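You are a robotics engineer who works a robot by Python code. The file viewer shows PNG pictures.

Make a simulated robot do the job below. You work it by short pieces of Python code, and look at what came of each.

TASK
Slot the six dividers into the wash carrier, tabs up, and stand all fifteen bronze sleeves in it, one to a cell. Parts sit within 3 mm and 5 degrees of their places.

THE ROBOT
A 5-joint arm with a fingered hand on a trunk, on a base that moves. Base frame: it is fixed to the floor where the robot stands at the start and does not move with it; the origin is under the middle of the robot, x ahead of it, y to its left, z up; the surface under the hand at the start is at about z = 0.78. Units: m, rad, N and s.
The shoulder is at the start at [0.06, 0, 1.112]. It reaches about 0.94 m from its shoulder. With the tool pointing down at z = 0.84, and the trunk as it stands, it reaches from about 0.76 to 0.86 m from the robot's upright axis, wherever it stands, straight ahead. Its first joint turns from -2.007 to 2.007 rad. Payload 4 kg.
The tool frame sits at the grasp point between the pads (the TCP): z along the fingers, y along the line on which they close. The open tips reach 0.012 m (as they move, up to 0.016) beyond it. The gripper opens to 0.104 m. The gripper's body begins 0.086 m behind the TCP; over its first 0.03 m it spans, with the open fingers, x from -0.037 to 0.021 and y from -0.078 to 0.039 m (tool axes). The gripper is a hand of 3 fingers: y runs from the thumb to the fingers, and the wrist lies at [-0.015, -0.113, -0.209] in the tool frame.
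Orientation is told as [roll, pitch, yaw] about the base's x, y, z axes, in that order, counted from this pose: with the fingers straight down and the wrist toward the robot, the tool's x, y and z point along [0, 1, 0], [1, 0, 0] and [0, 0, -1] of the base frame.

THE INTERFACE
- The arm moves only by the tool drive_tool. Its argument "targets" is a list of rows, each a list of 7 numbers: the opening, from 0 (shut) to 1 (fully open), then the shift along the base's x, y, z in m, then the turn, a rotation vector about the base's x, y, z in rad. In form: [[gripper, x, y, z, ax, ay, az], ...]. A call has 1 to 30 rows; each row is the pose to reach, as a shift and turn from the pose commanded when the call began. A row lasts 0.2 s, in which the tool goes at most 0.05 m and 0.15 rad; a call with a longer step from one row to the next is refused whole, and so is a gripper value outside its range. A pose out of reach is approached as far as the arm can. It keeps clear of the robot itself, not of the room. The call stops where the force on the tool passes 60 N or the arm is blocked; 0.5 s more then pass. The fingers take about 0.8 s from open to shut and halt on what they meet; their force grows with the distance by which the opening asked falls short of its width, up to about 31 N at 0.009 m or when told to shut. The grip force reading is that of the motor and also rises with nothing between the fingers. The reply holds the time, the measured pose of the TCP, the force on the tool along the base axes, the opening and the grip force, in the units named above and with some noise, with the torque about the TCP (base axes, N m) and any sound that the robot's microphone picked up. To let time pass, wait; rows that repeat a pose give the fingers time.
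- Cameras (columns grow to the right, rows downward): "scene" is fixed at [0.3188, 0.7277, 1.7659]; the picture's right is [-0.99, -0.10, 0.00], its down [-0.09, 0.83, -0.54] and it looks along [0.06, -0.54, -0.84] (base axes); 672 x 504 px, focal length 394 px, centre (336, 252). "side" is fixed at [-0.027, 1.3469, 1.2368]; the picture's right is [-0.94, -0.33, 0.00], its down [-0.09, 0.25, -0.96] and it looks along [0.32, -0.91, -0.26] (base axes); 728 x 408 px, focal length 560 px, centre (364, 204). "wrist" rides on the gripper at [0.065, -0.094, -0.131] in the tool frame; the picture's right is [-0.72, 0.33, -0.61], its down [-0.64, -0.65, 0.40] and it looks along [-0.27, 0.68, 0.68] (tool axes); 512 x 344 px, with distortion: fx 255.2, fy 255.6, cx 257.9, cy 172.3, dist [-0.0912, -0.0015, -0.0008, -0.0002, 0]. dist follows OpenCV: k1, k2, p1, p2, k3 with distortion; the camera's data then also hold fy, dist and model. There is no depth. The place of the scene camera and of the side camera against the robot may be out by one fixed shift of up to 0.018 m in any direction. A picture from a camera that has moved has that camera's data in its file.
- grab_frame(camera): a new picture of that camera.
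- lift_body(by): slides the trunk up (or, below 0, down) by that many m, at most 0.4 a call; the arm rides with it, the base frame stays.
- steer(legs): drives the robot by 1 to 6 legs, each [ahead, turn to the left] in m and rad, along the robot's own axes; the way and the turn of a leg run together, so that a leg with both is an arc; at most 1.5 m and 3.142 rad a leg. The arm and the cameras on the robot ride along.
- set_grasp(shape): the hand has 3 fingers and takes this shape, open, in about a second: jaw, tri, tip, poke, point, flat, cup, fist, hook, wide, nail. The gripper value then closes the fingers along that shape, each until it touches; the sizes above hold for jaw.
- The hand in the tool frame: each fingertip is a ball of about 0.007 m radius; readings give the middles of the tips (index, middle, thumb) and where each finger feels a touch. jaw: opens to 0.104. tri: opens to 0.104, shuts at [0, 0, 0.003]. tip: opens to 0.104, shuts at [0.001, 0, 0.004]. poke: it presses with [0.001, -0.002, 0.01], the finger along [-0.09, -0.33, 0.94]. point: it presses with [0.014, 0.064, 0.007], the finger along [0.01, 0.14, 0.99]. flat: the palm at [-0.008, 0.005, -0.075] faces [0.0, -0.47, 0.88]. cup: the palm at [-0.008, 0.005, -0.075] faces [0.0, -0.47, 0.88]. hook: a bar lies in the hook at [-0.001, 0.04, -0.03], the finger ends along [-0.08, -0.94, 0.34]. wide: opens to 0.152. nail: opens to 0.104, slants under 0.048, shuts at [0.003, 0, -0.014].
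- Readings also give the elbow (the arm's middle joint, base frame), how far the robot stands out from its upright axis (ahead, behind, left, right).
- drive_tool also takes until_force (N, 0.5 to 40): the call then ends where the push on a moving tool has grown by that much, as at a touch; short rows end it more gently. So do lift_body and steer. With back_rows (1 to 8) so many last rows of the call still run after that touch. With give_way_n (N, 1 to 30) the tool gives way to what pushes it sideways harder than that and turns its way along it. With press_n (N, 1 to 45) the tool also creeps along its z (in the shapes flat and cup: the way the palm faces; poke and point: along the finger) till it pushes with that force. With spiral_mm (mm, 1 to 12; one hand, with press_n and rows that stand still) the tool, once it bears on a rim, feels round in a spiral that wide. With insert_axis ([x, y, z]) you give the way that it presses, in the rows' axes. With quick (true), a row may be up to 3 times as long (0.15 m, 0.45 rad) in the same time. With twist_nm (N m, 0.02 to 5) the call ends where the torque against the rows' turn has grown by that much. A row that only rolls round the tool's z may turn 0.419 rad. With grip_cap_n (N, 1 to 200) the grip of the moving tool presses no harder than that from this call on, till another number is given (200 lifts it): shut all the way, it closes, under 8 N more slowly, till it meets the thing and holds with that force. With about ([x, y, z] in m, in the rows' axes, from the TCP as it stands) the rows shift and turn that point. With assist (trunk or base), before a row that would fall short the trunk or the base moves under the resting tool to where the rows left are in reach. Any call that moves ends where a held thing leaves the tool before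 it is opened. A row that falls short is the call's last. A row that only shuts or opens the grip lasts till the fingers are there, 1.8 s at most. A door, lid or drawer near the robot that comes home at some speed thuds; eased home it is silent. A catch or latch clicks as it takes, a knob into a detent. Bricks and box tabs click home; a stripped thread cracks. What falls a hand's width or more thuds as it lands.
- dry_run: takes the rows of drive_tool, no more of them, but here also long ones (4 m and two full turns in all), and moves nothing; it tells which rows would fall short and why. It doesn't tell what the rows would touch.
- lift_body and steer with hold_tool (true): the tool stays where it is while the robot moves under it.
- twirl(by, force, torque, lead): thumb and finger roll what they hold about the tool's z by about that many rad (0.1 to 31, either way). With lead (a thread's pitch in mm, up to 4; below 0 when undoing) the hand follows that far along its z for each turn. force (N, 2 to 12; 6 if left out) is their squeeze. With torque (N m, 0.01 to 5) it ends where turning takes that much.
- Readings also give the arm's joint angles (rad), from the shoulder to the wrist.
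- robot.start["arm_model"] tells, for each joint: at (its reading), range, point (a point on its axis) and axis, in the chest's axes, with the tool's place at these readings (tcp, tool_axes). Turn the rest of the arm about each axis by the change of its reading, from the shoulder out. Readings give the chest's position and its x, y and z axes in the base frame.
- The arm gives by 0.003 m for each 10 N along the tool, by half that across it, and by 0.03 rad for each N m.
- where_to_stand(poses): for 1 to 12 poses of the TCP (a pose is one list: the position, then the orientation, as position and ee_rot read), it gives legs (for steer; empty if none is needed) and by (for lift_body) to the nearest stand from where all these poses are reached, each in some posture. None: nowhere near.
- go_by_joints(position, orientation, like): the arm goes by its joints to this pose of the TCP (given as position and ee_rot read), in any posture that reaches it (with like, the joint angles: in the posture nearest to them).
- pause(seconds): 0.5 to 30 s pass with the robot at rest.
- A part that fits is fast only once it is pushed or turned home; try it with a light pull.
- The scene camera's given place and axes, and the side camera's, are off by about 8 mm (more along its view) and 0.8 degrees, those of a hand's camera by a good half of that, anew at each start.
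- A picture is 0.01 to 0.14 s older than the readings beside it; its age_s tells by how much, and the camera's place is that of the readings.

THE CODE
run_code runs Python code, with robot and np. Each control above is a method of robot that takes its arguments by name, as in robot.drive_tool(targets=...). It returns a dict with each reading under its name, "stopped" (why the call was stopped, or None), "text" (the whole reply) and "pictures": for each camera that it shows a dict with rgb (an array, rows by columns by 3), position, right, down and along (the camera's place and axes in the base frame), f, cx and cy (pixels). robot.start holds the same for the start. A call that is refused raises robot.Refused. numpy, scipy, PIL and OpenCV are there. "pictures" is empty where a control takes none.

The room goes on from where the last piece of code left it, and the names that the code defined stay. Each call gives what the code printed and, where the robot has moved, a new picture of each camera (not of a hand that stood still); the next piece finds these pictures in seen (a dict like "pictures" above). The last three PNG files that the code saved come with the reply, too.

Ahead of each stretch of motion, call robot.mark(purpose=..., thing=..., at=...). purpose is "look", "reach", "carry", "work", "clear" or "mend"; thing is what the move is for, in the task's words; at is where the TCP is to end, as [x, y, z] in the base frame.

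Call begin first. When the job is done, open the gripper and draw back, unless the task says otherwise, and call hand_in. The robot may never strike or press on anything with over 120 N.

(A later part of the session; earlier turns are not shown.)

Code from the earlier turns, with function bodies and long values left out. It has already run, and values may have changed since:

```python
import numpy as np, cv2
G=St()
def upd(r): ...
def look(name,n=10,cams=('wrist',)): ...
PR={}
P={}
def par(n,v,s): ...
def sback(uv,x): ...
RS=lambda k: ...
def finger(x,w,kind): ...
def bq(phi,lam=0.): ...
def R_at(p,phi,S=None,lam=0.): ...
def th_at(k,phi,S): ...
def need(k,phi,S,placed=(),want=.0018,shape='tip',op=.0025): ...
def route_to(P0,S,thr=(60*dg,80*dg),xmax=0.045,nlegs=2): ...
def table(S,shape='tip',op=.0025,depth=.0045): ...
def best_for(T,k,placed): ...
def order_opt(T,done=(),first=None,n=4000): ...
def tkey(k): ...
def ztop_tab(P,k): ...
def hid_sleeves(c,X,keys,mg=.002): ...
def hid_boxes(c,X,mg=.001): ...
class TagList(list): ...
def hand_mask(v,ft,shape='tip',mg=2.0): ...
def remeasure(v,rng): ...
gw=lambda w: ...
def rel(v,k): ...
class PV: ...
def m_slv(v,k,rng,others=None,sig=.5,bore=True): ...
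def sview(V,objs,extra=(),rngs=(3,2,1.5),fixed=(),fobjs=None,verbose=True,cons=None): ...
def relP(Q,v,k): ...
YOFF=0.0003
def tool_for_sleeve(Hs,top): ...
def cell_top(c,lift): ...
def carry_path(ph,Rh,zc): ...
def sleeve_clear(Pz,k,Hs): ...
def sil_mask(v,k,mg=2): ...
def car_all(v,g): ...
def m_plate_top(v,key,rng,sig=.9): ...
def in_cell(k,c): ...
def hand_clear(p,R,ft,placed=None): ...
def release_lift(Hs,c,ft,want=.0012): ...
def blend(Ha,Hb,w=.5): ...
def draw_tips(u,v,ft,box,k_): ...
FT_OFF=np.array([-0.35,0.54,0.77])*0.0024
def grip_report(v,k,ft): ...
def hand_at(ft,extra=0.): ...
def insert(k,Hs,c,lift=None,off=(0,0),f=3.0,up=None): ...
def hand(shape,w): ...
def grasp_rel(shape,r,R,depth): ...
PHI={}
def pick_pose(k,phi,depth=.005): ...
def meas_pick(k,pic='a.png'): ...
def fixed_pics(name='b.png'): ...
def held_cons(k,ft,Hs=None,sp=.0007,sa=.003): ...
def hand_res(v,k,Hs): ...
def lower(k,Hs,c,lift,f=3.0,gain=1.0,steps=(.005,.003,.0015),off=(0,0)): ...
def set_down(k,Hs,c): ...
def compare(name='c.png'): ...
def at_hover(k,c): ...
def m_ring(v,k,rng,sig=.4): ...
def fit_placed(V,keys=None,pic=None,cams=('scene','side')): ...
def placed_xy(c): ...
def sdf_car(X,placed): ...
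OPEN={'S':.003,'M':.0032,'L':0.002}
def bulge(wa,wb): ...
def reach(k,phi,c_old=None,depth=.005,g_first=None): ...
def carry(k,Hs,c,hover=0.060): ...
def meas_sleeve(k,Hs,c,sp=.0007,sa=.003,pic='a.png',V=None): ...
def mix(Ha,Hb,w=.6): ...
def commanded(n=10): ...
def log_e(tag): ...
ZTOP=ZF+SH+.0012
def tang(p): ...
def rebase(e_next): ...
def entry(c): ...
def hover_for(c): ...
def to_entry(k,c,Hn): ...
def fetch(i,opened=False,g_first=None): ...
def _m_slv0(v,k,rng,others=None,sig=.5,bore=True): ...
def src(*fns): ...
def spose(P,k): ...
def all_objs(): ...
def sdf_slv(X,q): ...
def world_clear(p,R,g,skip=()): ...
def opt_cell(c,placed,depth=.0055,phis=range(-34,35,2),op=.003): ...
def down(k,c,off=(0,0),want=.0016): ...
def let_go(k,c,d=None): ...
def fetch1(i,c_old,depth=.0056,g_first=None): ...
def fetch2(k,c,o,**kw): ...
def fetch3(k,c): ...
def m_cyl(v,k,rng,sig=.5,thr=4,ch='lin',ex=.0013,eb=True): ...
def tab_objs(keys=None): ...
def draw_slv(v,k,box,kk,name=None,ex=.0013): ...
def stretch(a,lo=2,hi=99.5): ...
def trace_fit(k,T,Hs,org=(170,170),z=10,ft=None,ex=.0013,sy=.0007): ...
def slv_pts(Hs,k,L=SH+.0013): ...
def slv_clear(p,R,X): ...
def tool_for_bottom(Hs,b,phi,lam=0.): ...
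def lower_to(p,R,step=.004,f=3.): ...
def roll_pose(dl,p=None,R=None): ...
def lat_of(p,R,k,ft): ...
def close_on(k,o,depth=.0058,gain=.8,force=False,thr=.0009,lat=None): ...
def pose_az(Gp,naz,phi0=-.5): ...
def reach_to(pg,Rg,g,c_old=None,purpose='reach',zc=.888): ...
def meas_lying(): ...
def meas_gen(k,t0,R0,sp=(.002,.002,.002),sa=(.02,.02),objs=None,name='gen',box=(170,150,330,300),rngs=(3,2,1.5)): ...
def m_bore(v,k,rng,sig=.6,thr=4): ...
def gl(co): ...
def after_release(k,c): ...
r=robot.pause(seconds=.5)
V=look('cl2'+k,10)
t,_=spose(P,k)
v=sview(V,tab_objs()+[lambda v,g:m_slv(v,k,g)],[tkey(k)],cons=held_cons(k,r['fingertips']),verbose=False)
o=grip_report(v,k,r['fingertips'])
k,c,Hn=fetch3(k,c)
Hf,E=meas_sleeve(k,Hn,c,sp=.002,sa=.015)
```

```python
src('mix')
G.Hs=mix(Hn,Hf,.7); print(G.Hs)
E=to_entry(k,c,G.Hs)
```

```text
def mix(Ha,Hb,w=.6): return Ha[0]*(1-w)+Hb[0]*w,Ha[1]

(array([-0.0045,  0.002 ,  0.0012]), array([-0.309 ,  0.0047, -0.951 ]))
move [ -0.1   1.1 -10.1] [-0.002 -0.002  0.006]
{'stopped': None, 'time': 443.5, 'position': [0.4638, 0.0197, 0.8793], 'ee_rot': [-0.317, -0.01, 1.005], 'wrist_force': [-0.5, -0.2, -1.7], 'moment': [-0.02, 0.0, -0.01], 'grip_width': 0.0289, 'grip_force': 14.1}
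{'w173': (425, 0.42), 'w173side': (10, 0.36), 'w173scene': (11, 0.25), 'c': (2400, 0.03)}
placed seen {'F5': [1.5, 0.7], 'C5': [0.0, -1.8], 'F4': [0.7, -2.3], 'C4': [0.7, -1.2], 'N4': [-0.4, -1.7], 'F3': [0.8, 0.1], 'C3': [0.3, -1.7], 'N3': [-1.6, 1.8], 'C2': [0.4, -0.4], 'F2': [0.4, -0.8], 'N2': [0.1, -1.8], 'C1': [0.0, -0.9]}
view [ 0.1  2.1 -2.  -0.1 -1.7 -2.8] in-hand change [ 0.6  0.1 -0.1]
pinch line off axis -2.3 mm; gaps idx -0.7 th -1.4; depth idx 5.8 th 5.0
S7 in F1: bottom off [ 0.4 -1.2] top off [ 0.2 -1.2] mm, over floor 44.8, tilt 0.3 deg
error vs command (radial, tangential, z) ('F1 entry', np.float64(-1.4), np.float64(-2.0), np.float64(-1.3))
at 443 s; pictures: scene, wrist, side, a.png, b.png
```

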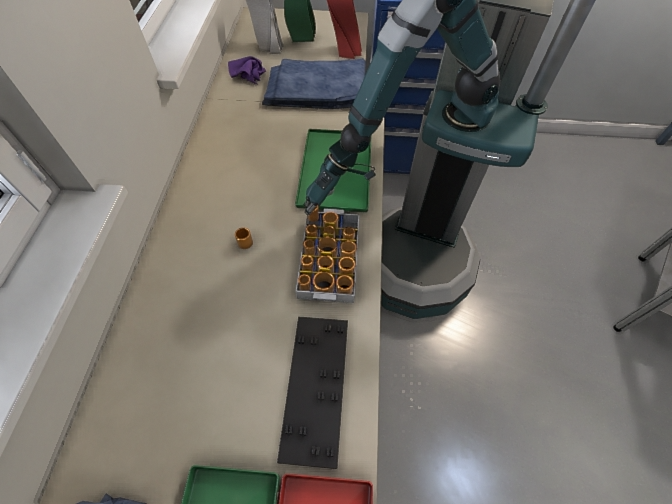

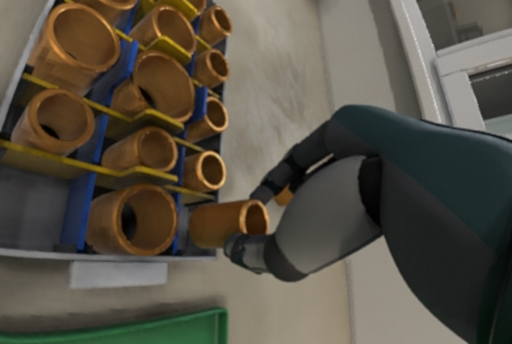

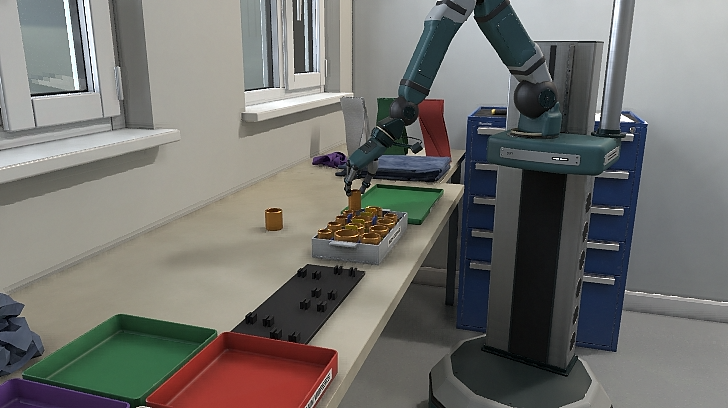

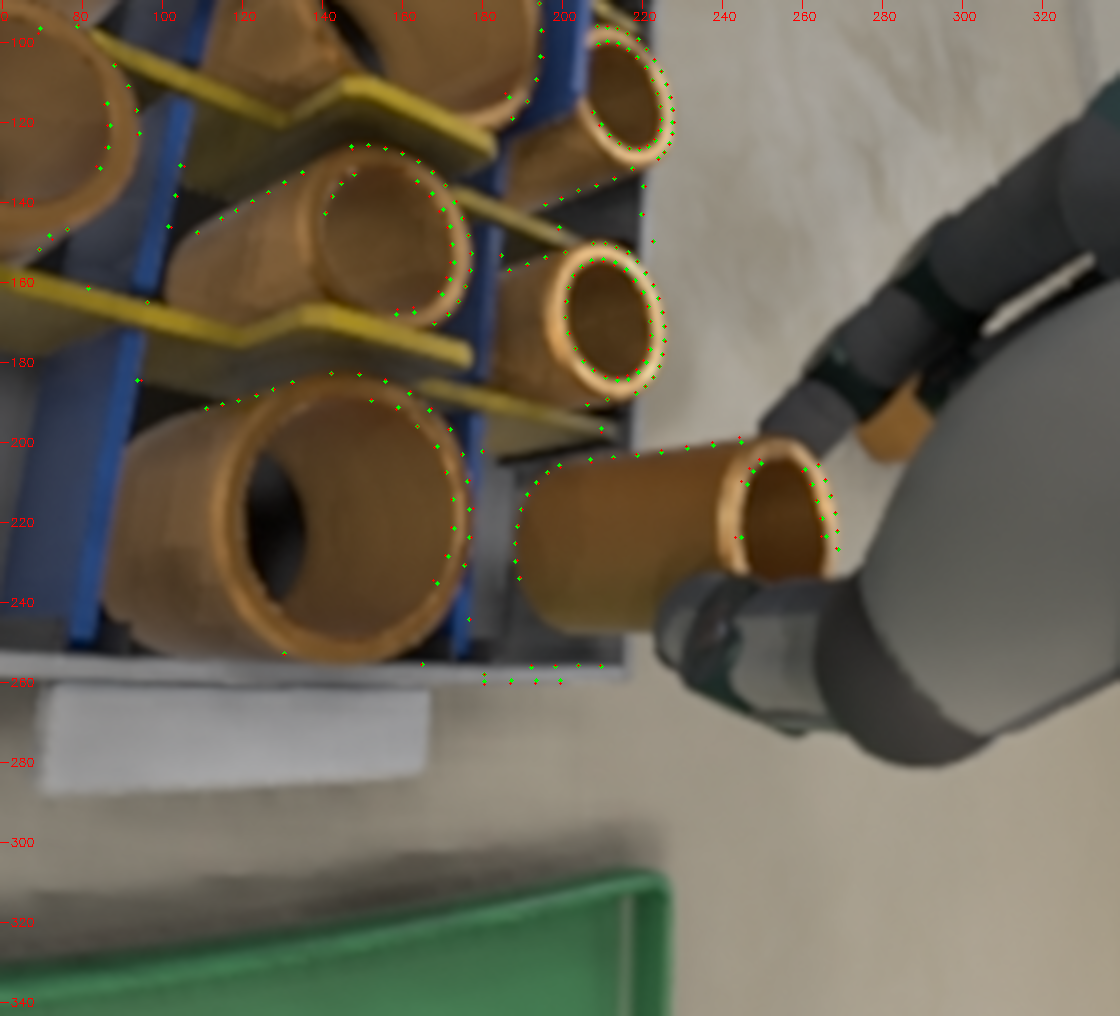

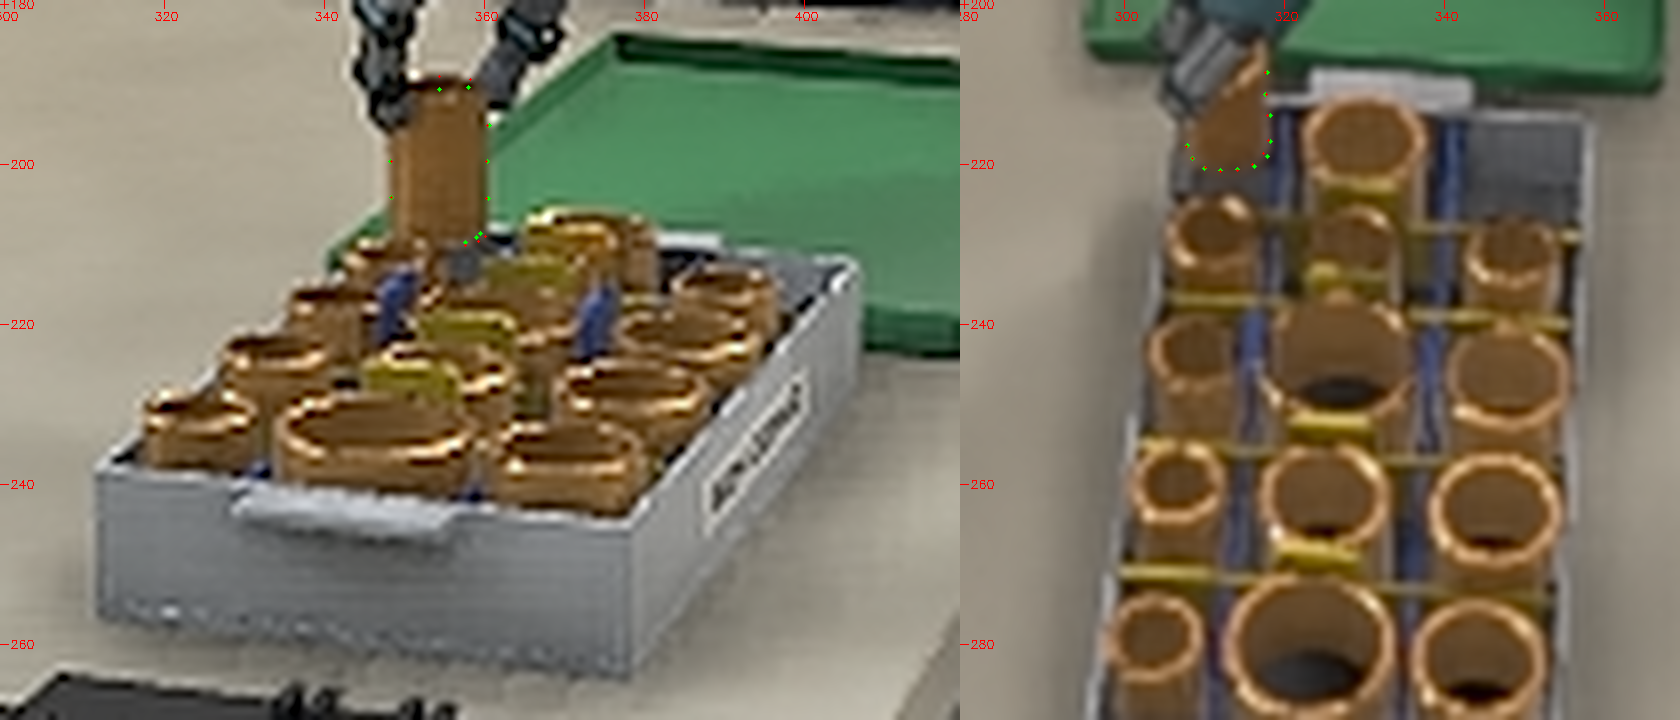

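```python
cp0,cR0,e0=G.cp.copy(),G.cR.copy(),G.e.copy()
Hf2,E=meas_sleeve(k,Hn,c,sp=.002,sa=.015); print(Hf2); fixed_pics()
```

```text
{'w174': (433, 0.4), 'w174side': (10, 0.25), 'w174scene': (11, 0.21), 'c': (2400, 0.02)}
placed seen {'F5': [1.4, 0.7], 'C5': [-0.1, -1.6], 'F4': [0.7, -2.4], 'C4': [0.8, -1.3], 'N4': [-0.4, -1.7], 'F3': [0.8, 0.1], 'C3': [0.2, -1.7], 'N3': [-1.6, 1.8], 'C2': [0.4, -0.5], 'F2': [0.4, -0.8], 'N2': [0.2, -1.9], 'C1': [-0.0, -0.9]}
view [ 0.1  2.1 -2.1 -0.1 -1.9 -2.6] in-hand change [-1.   0.4  0.3]
pinch line off axis -3.1 mm; gaps idx -0.7 th -1.2; depth idx 5.8 th 5.3
S7 in F1: bottom off [-0.2 -1. ] top off [ 1.  -1.6] mm, over floor 44.8, tilt 1.7 deg
(array([-0.0048,  0.0021,  0.0013]), array([-0.3418,  0.0119, -0.9397]))
at 443 s; pictures: a.png, b.png
```

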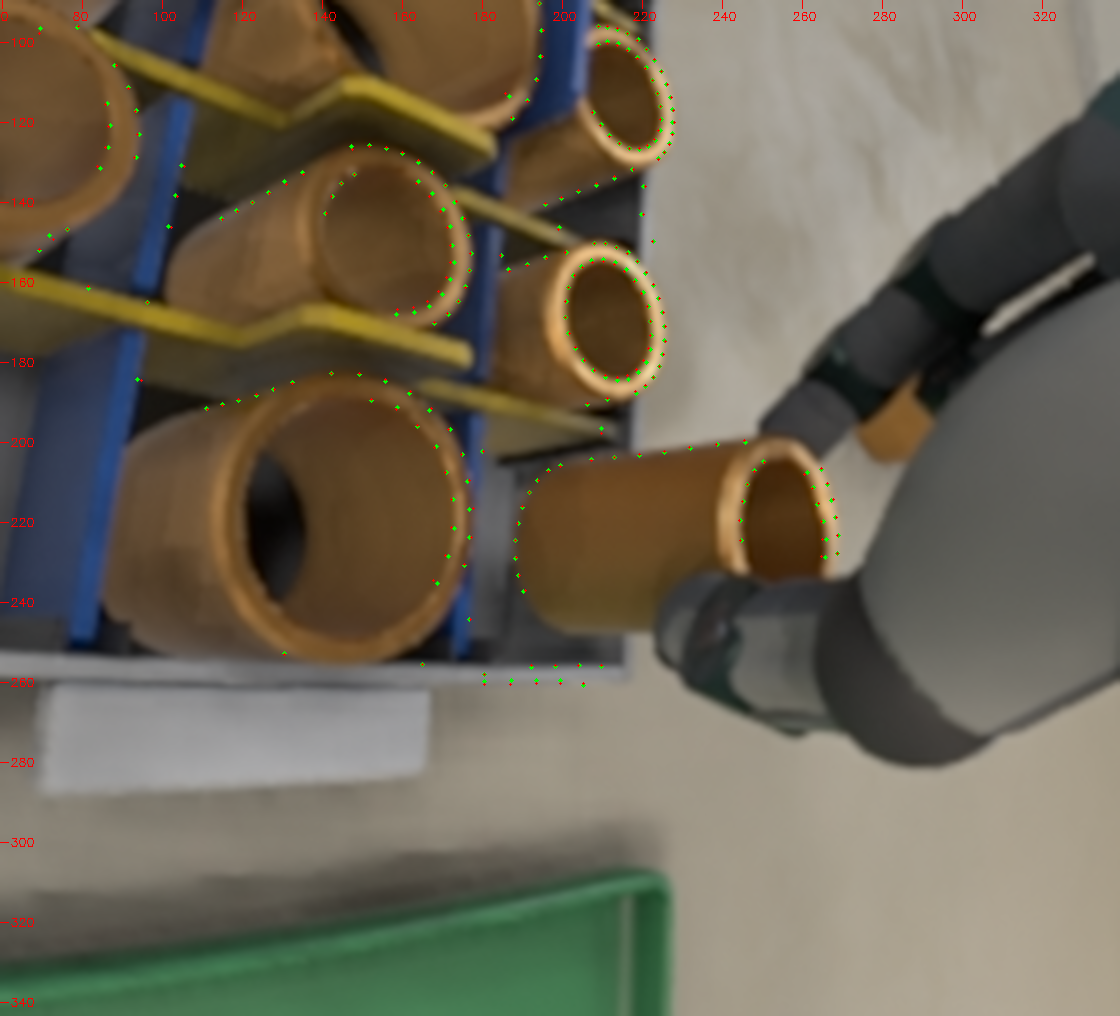

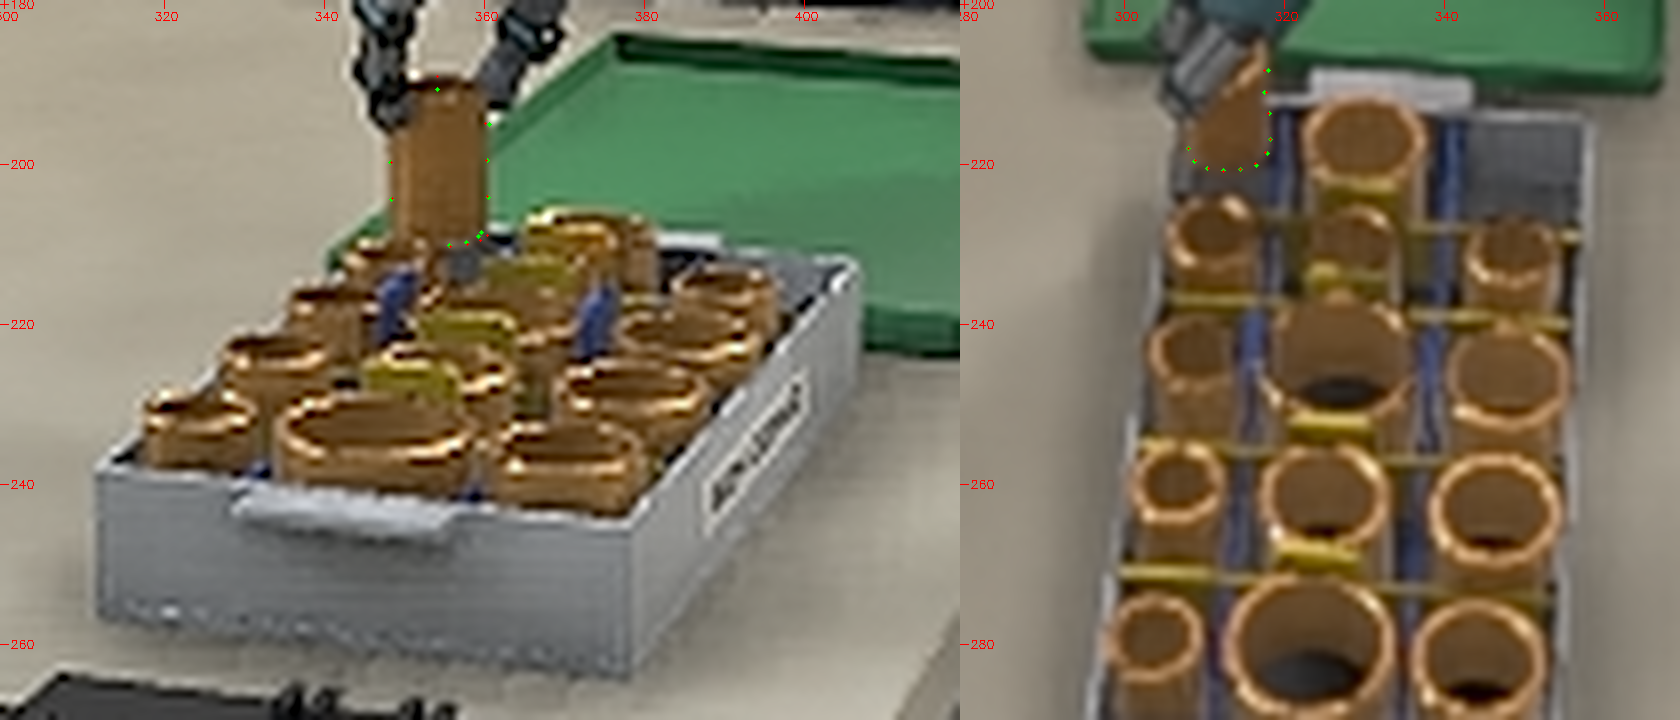

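```python
G.Hm=mix(G.Hm,Hn,.3)
l,E=down(k,c,want=.0008)
```

```text
release lift 0.004 (np.float64(0.0009), 'F2:i1')
move [ -0.3   0.5 -40.7] [-0.     0.007 -0.002]
{'stopped': None, 'time': 445.7, 'position': [0.4631, 0.0221, 0.8368], 'ee_rot': [-0.31, -0.002, 1.003], 'wrist_force': [-0.3, 0.3, -2.0], 'moment': [-0.02, -0.01, 0.03], 'grip_width': 0.0291, 'grip_force': 13.6}
{'w175': (275, 0.49), 'w175side': (3, 0.19), 'w175scene': (1, 0.17), 'c': (2400, 0.01)}
placed seen {'F5': [0.9, 0.6], 'F4': [0.4, -2.2], 'C4': [0.8, -1.4], 'F3': [0.8, 0.1], 'C3': [0.1, -1.5], 'N3': [-2.2, 2.9], 'C2': [-0.0, -0.1], 'F2': [0.4, -0.7], 'N2': [-0.4, -1.9], 'C1': [-0.7, -1.0]}
view [-1.5  1.  -2.6  0.1 -2.1 -1.3] in-hand change [ 0.7  0.4 -0.1]
pinch line off axis -2.7 mm; gaps idx -2.5 th -1.2; depth idx 5.8 th 3.8
S7 in F1: bottom off [-0.6  1.2] top off [-0.5  1.3] mm, over floor 3.2, tilt 0.2 deg
error vs command (radial, tangential, z) ('F1 down', np.float64(-1.0), np.float64(-0.2), np.float64(-2.0))
hand clearance (np.float64(0.0003), 'F2:i1') [[-0.0001, 0.017, 0.0042], None, [-0.0001, -0.014, 0.003]]
at 446 s; pictures: scene, wrist, side, a.png, b.png
```

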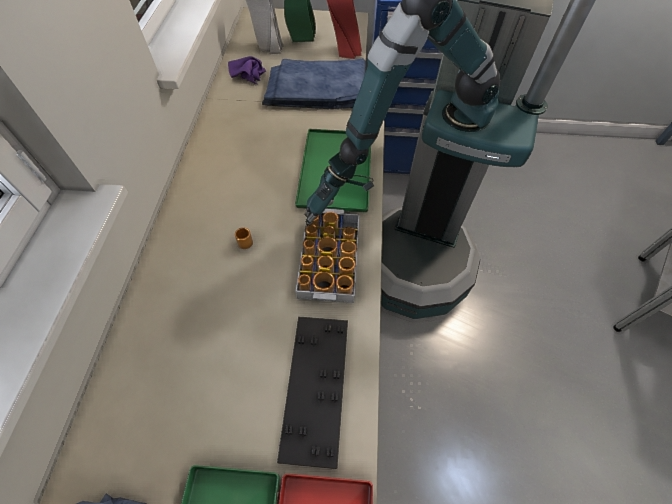

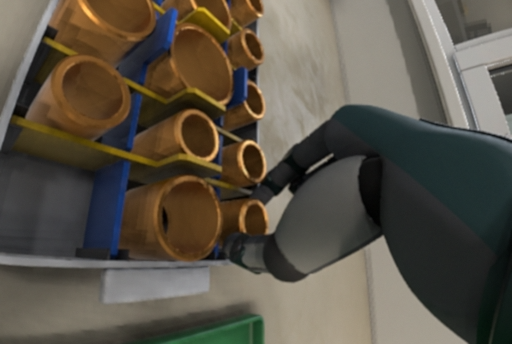

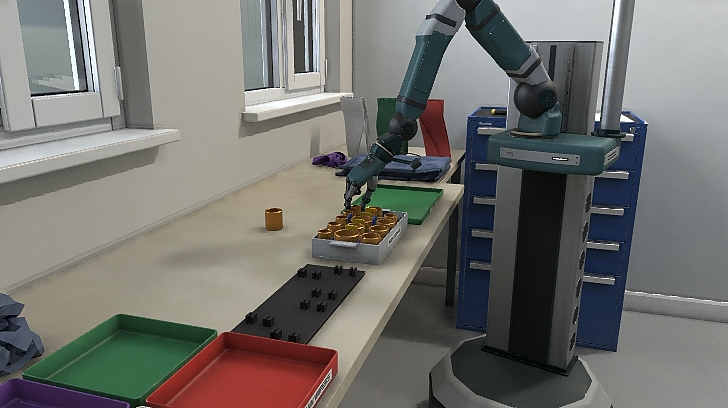

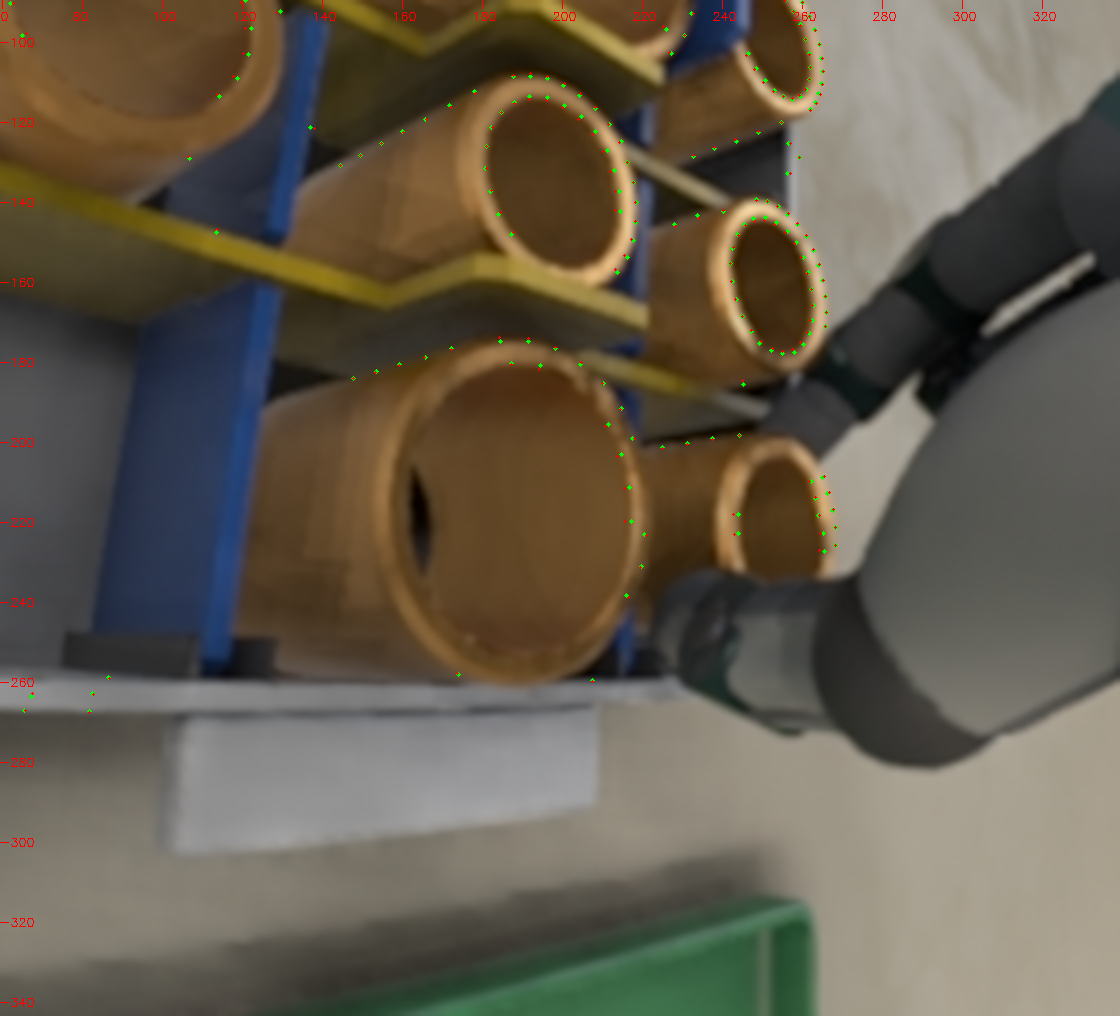

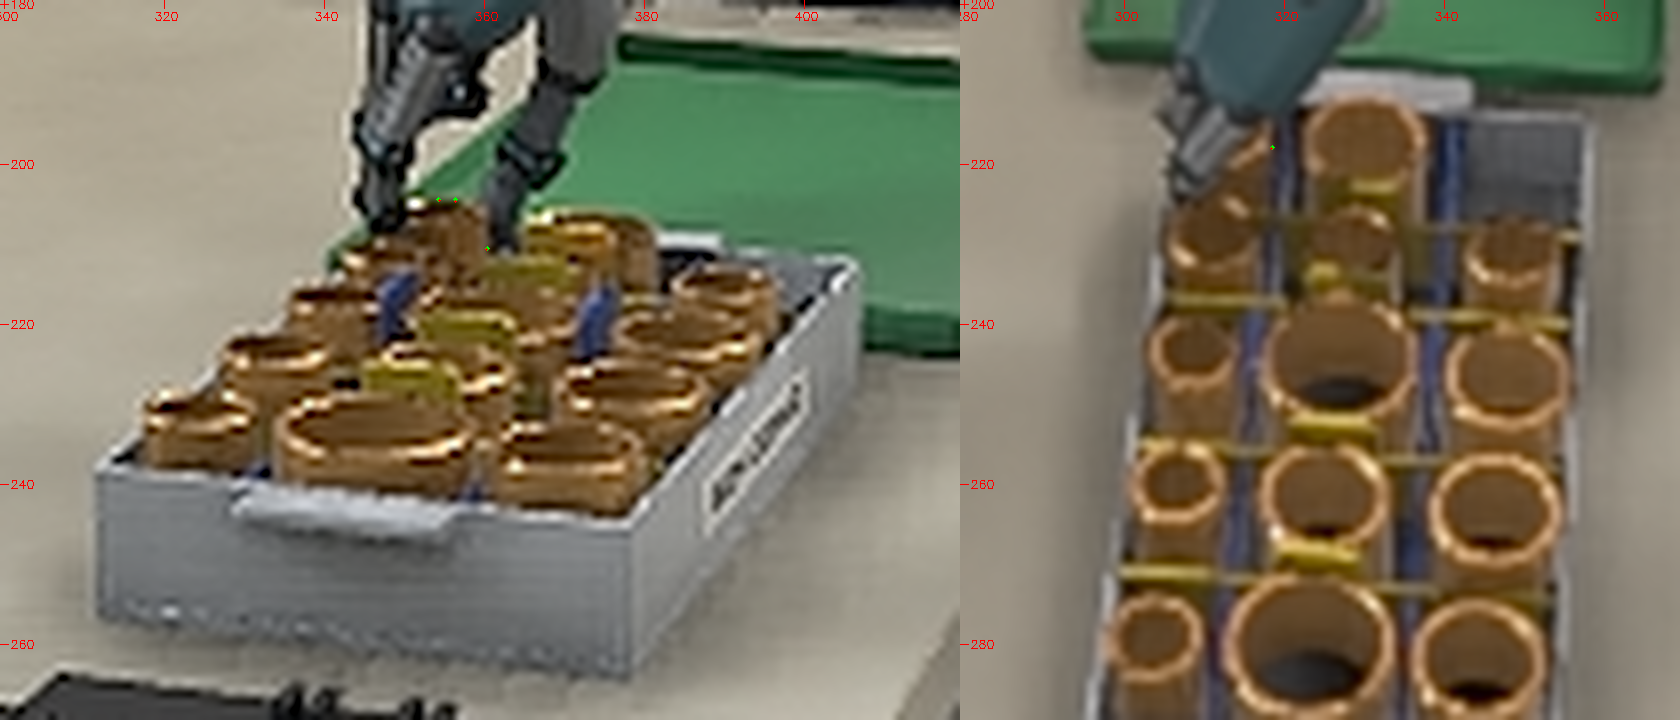

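```python
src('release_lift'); print(OPEN)
ft=np.array(G.r['fingertips'])
for e in (0,.001,.002,.003):
    f2=ft.copy(); f2[0,1]+=e; f2[2,1]-=e
    print(e,[hand_clear(G.cp+d,G.cR,f2) for d in ([0,0,0],[0,-.001,0],[-.0005,-.0012,0],[0,0,.001])])
```

```text
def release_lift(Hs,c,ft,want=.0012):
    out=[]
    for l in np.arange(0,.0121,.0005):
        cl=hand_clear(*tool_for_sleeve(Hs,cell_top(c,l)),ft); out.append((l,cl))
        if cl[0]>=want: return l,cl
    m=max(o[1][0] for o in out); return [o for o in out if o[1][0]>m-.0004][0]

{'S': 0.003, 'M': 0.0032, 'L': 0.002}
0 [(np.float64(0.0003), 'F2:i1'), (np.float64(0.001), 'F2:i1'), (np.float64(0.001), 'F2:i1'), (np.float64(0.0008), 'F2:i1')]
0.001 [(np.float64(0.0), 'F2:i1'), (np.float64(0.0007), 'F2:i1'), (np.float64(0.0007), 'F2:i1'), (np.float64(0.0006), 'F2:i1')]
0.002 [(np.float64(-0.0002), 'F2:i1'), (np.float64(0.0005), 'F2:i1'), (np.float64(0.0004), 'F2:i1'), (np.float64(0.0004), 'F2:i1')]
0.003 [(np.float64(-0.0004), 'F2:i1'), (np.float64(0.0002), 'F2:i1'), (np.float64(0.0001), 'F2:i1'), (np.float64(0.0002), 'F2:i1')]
at 446 s; pictures: none, as the robot has not moved
```

```python
let_go(k,c); after_release(k,c)
```

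```text
open 0.0343 [[0.0009, 0.0239, 0.0036], [-0.0097, -0.0033, -0.0582], [0.0016, -0.0207, 0.002]] touch [[0.0007, 0.0215, 0.0071], None, [0.0021, -0.0202, 0.0076]] {}
{'w176': (259, 0.46)}
{'F5': [0.8, 0.7], 'C5': [-0.1, -1.6], 'N5': [1.6, -0.9], 'F4': [0.3, -2.2], 'C4': [0.9, -1.4], 'N4': [-0.4, -1.7], 'F3': [0.6, 0.2], 'C3': [0.1, -1.4], 'N3': [-2.1, 3.3], 'C2': [-0.0, -0.1], 'F2': [0.5, -0.6], 'N2': [-0.4, -1.9], 'C1': [-0.7, -1.0], 'F1': [-1.8, 1.6]} z, tilt [ 0.8339  0.0006 -0.0018]
pinch line off axis -1.4 mm; gaps idx 0.9 th -1.3; depth idx 2.4 th 1.2
at 447 s; pictures: scene, wrist, side, a.png
```

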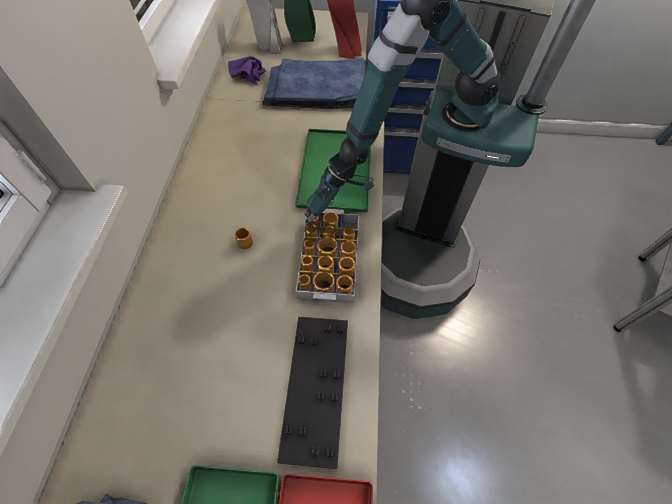

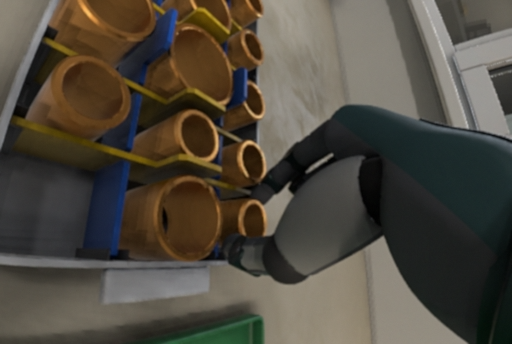

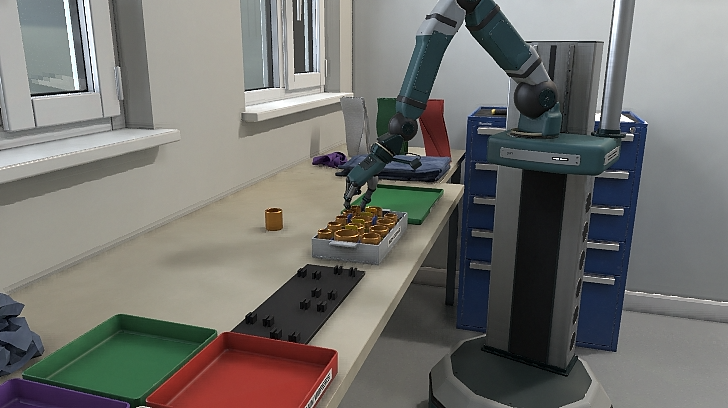

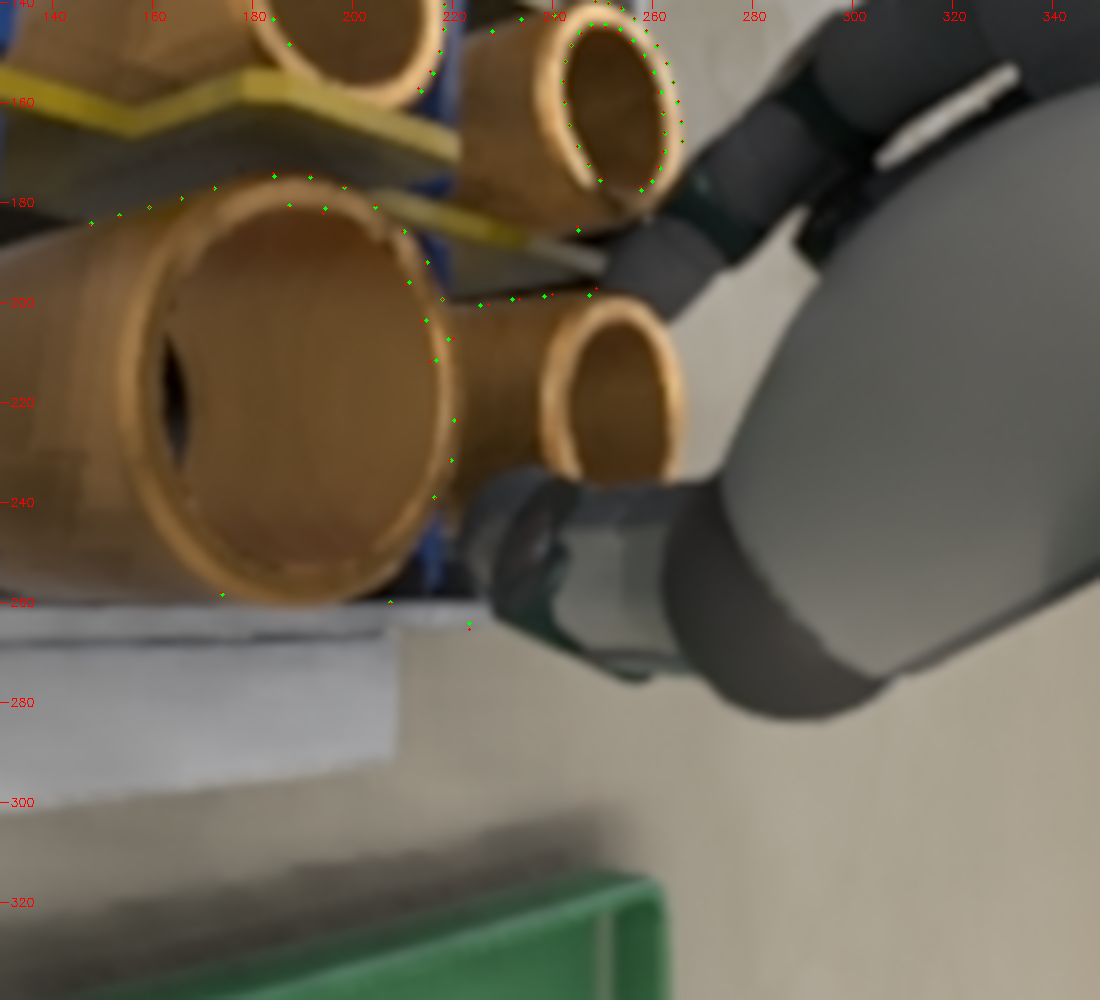

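```python
print(G.r['wrist_force'])
P[tkey(k)][2:]=[ZTOP,0,0]
PHI['N1']=np.radians(-4)
k,c,o=fetch1(14,'F1',depth=.006); print(k,c,o)
```

```text
[-1.0, 0.6, 1.2]
11 rows; clear [(4, 'F2'), (9, 'F1'), (8, 'M6'), (6, 'M6'), (6, 'M6')] elbow 2.19
{'stopped': None, 'time': 449.5, 'position': [0.6624, 0.0985, 0.828], 'ee_rot': [-0.068, 0.006, 0.614], 'wrist_force': [0.2, -0.5, 0.1], 'moment': [-0.02, 0.02, -0.01], 'grip_width': 0.053, 'grip_force': 0.1}
[[-0.0004, 0.0337, 0.0041], [-0.0081, -0.0046, -0.0465], [-0.0006, -0.0352, 0.0029]] None
{'w177': (37, 0.38)}
view [ 0.5  0.3 -0.9  0.3 -0.3 -0. ] eb [0.0001] sleeve [-0.5 -0.3] landing [ 2.9 -1.6 -0.1]
pinch line off axis 3.6 mm; gaps idx 7.2 th 5.3; depth idx 7.4 th 5.8
error vs command (radial, tangential, z) ('M6 pick', np.float64(1.3), np.float64(-2.9), np.float64(-0.6))
{'plscene': (292, 0.36), 'plside': (207, 0.38)}
{'F5:S1': [0.5, 1.6], 'C5:L1': [0.1, 0.4], 'N5:M1': [1.1, 1.3], 'F4:S2': [-0.2, -0.1], 'C4:M2': [0.1, 0.7], 'N4:M3': [-0.7, 0.3], 'F3:S4': [-0.6, 1.1], 'C3:L2': [1.1, 0.2], 'N3:M4': [-1.6, 3.1], 'C2:S5': [0.4, 0.3], 'F2:S3': [0.4, -0.3], 'N2:S6': [0.1, -0.4], 'C1:M5': [0.3, -1.5], 'F1:S7': [-1.5, 1.7]}
M6 N1 (0.0036490103501648635, array([0.0072, 0.0053]), array([0.0074, 0.0058]))
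at 450 s; pictures: scene, wrist, side, a.png, b.png
```

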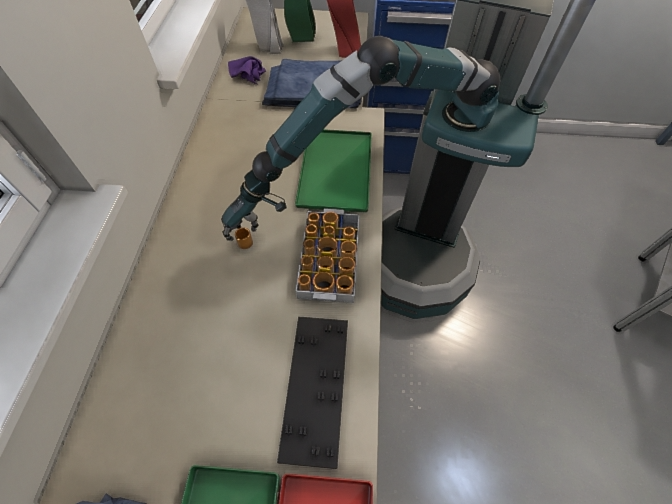

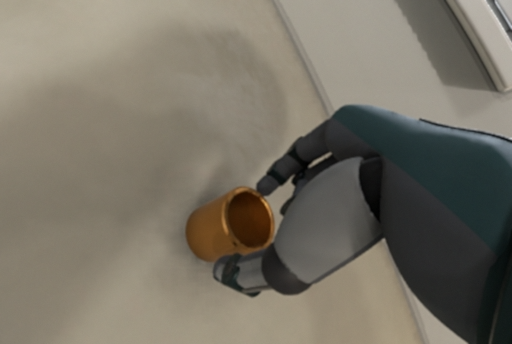

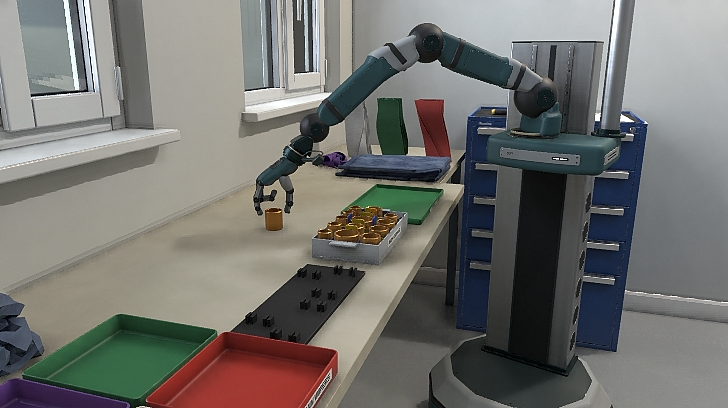

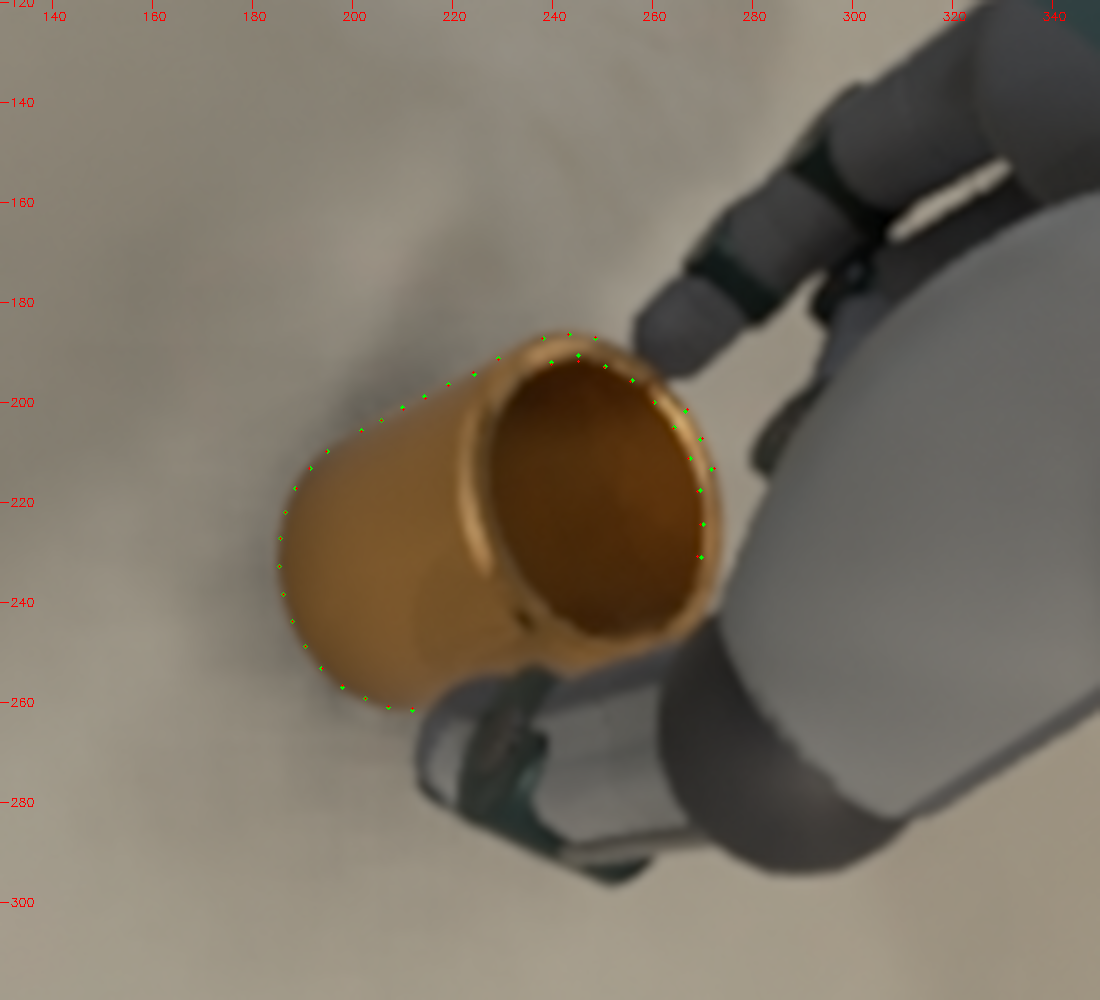

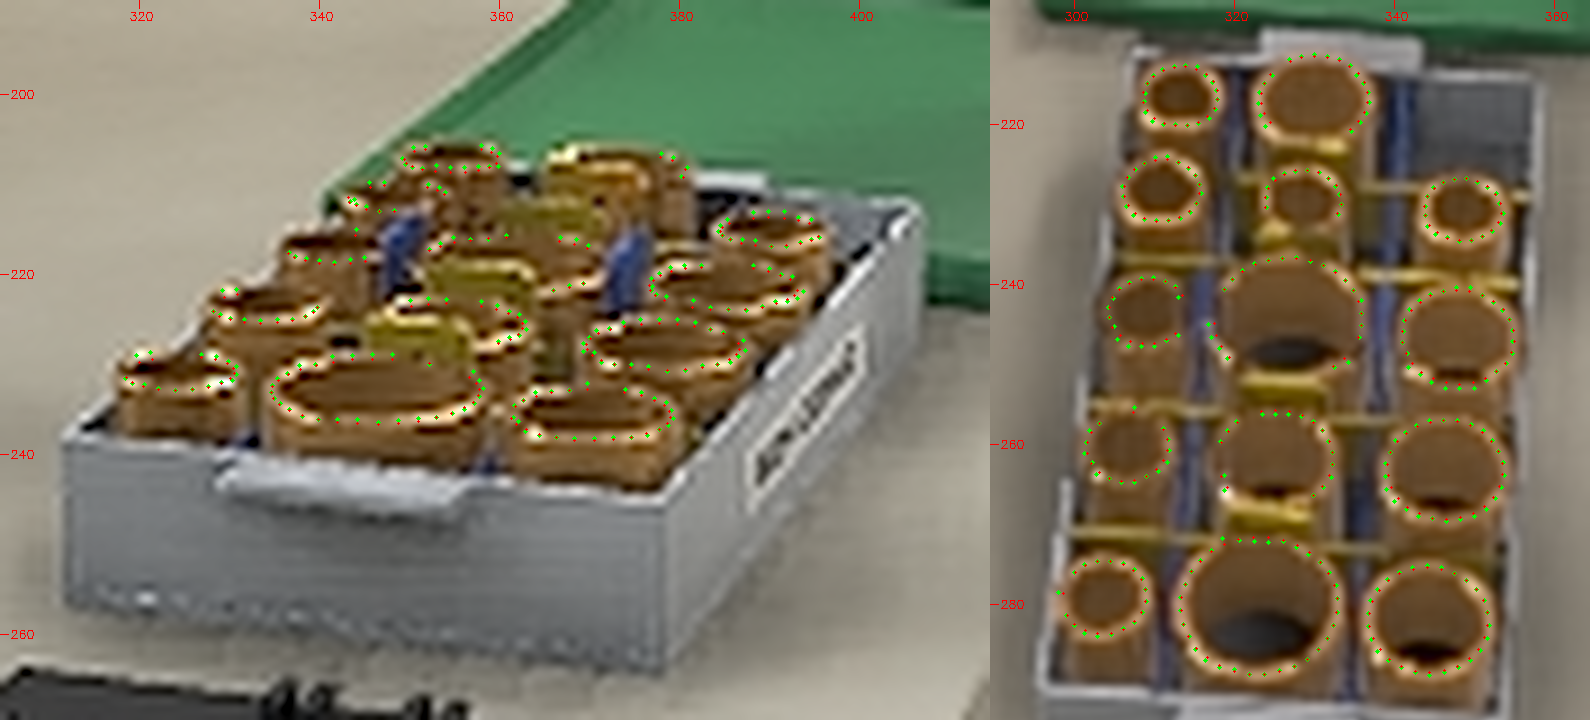

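```python
k,c,Hn=fetch2(k,c,o,lat=.0028,depth=.006)
```

```text
roll 0.07 -> (0.0008898725835640494, array([0.0068, 0.0055])) [ 0.036  0.021 -0.056]
dy -1.3 dz -0.1 move [-0.7  2.5  0.5]
{'mean force': [-0.49, -0.1, -0.03]}
None 0.0407 16.0 [-0.1, 1.0, -0.6] [[-0.0001, 0.0277, 0.0037], [-0.009, -0.0035, -0.0531], [0.0006, -0.0269, 0.003]] [[-0.0002, 0.0227, 0.003], None, [-0.0007, -0.0219, 0.003]]
view [-0.2  0.1  1.   0.6 -0.7 -0. ] moved [ 1.8 -0.7 -0.2  1.6  1.5] landing [-1.2  0.1  1.1]
pinch line off axis -2.1 mm; gaps idx -0.1 th -1.9; depth idx 5.0 th 4.4
Traceback (most recent call last):
  File "code236", line 1, in <module>
    k,c,Hn=fetch2(k,c,o,lat=.0028,depth=.006)
           ~~~~~~^^^^^^^^^^^^^^^^^^^^^^^^^^^^
  File "code164", line 17, in fetch2
    assert abs(o[0])<.0018 and o[2].mean()>.0045 and o[2].min()>.0035 and G.gf>CAP[k[0]]-2.5, 'grip doubtful'
           ^^^^^^^^^^^^^^^^^^^^^^^^^^^^^^^^^^^^^^^^^^^^^^^^^^^^^^^^^^^^^^^^^^^^^^^^^^^^^^^^^
AssertionError: grip doubtful
at 451 s; pictures: scene, wrist, side, a.png
```

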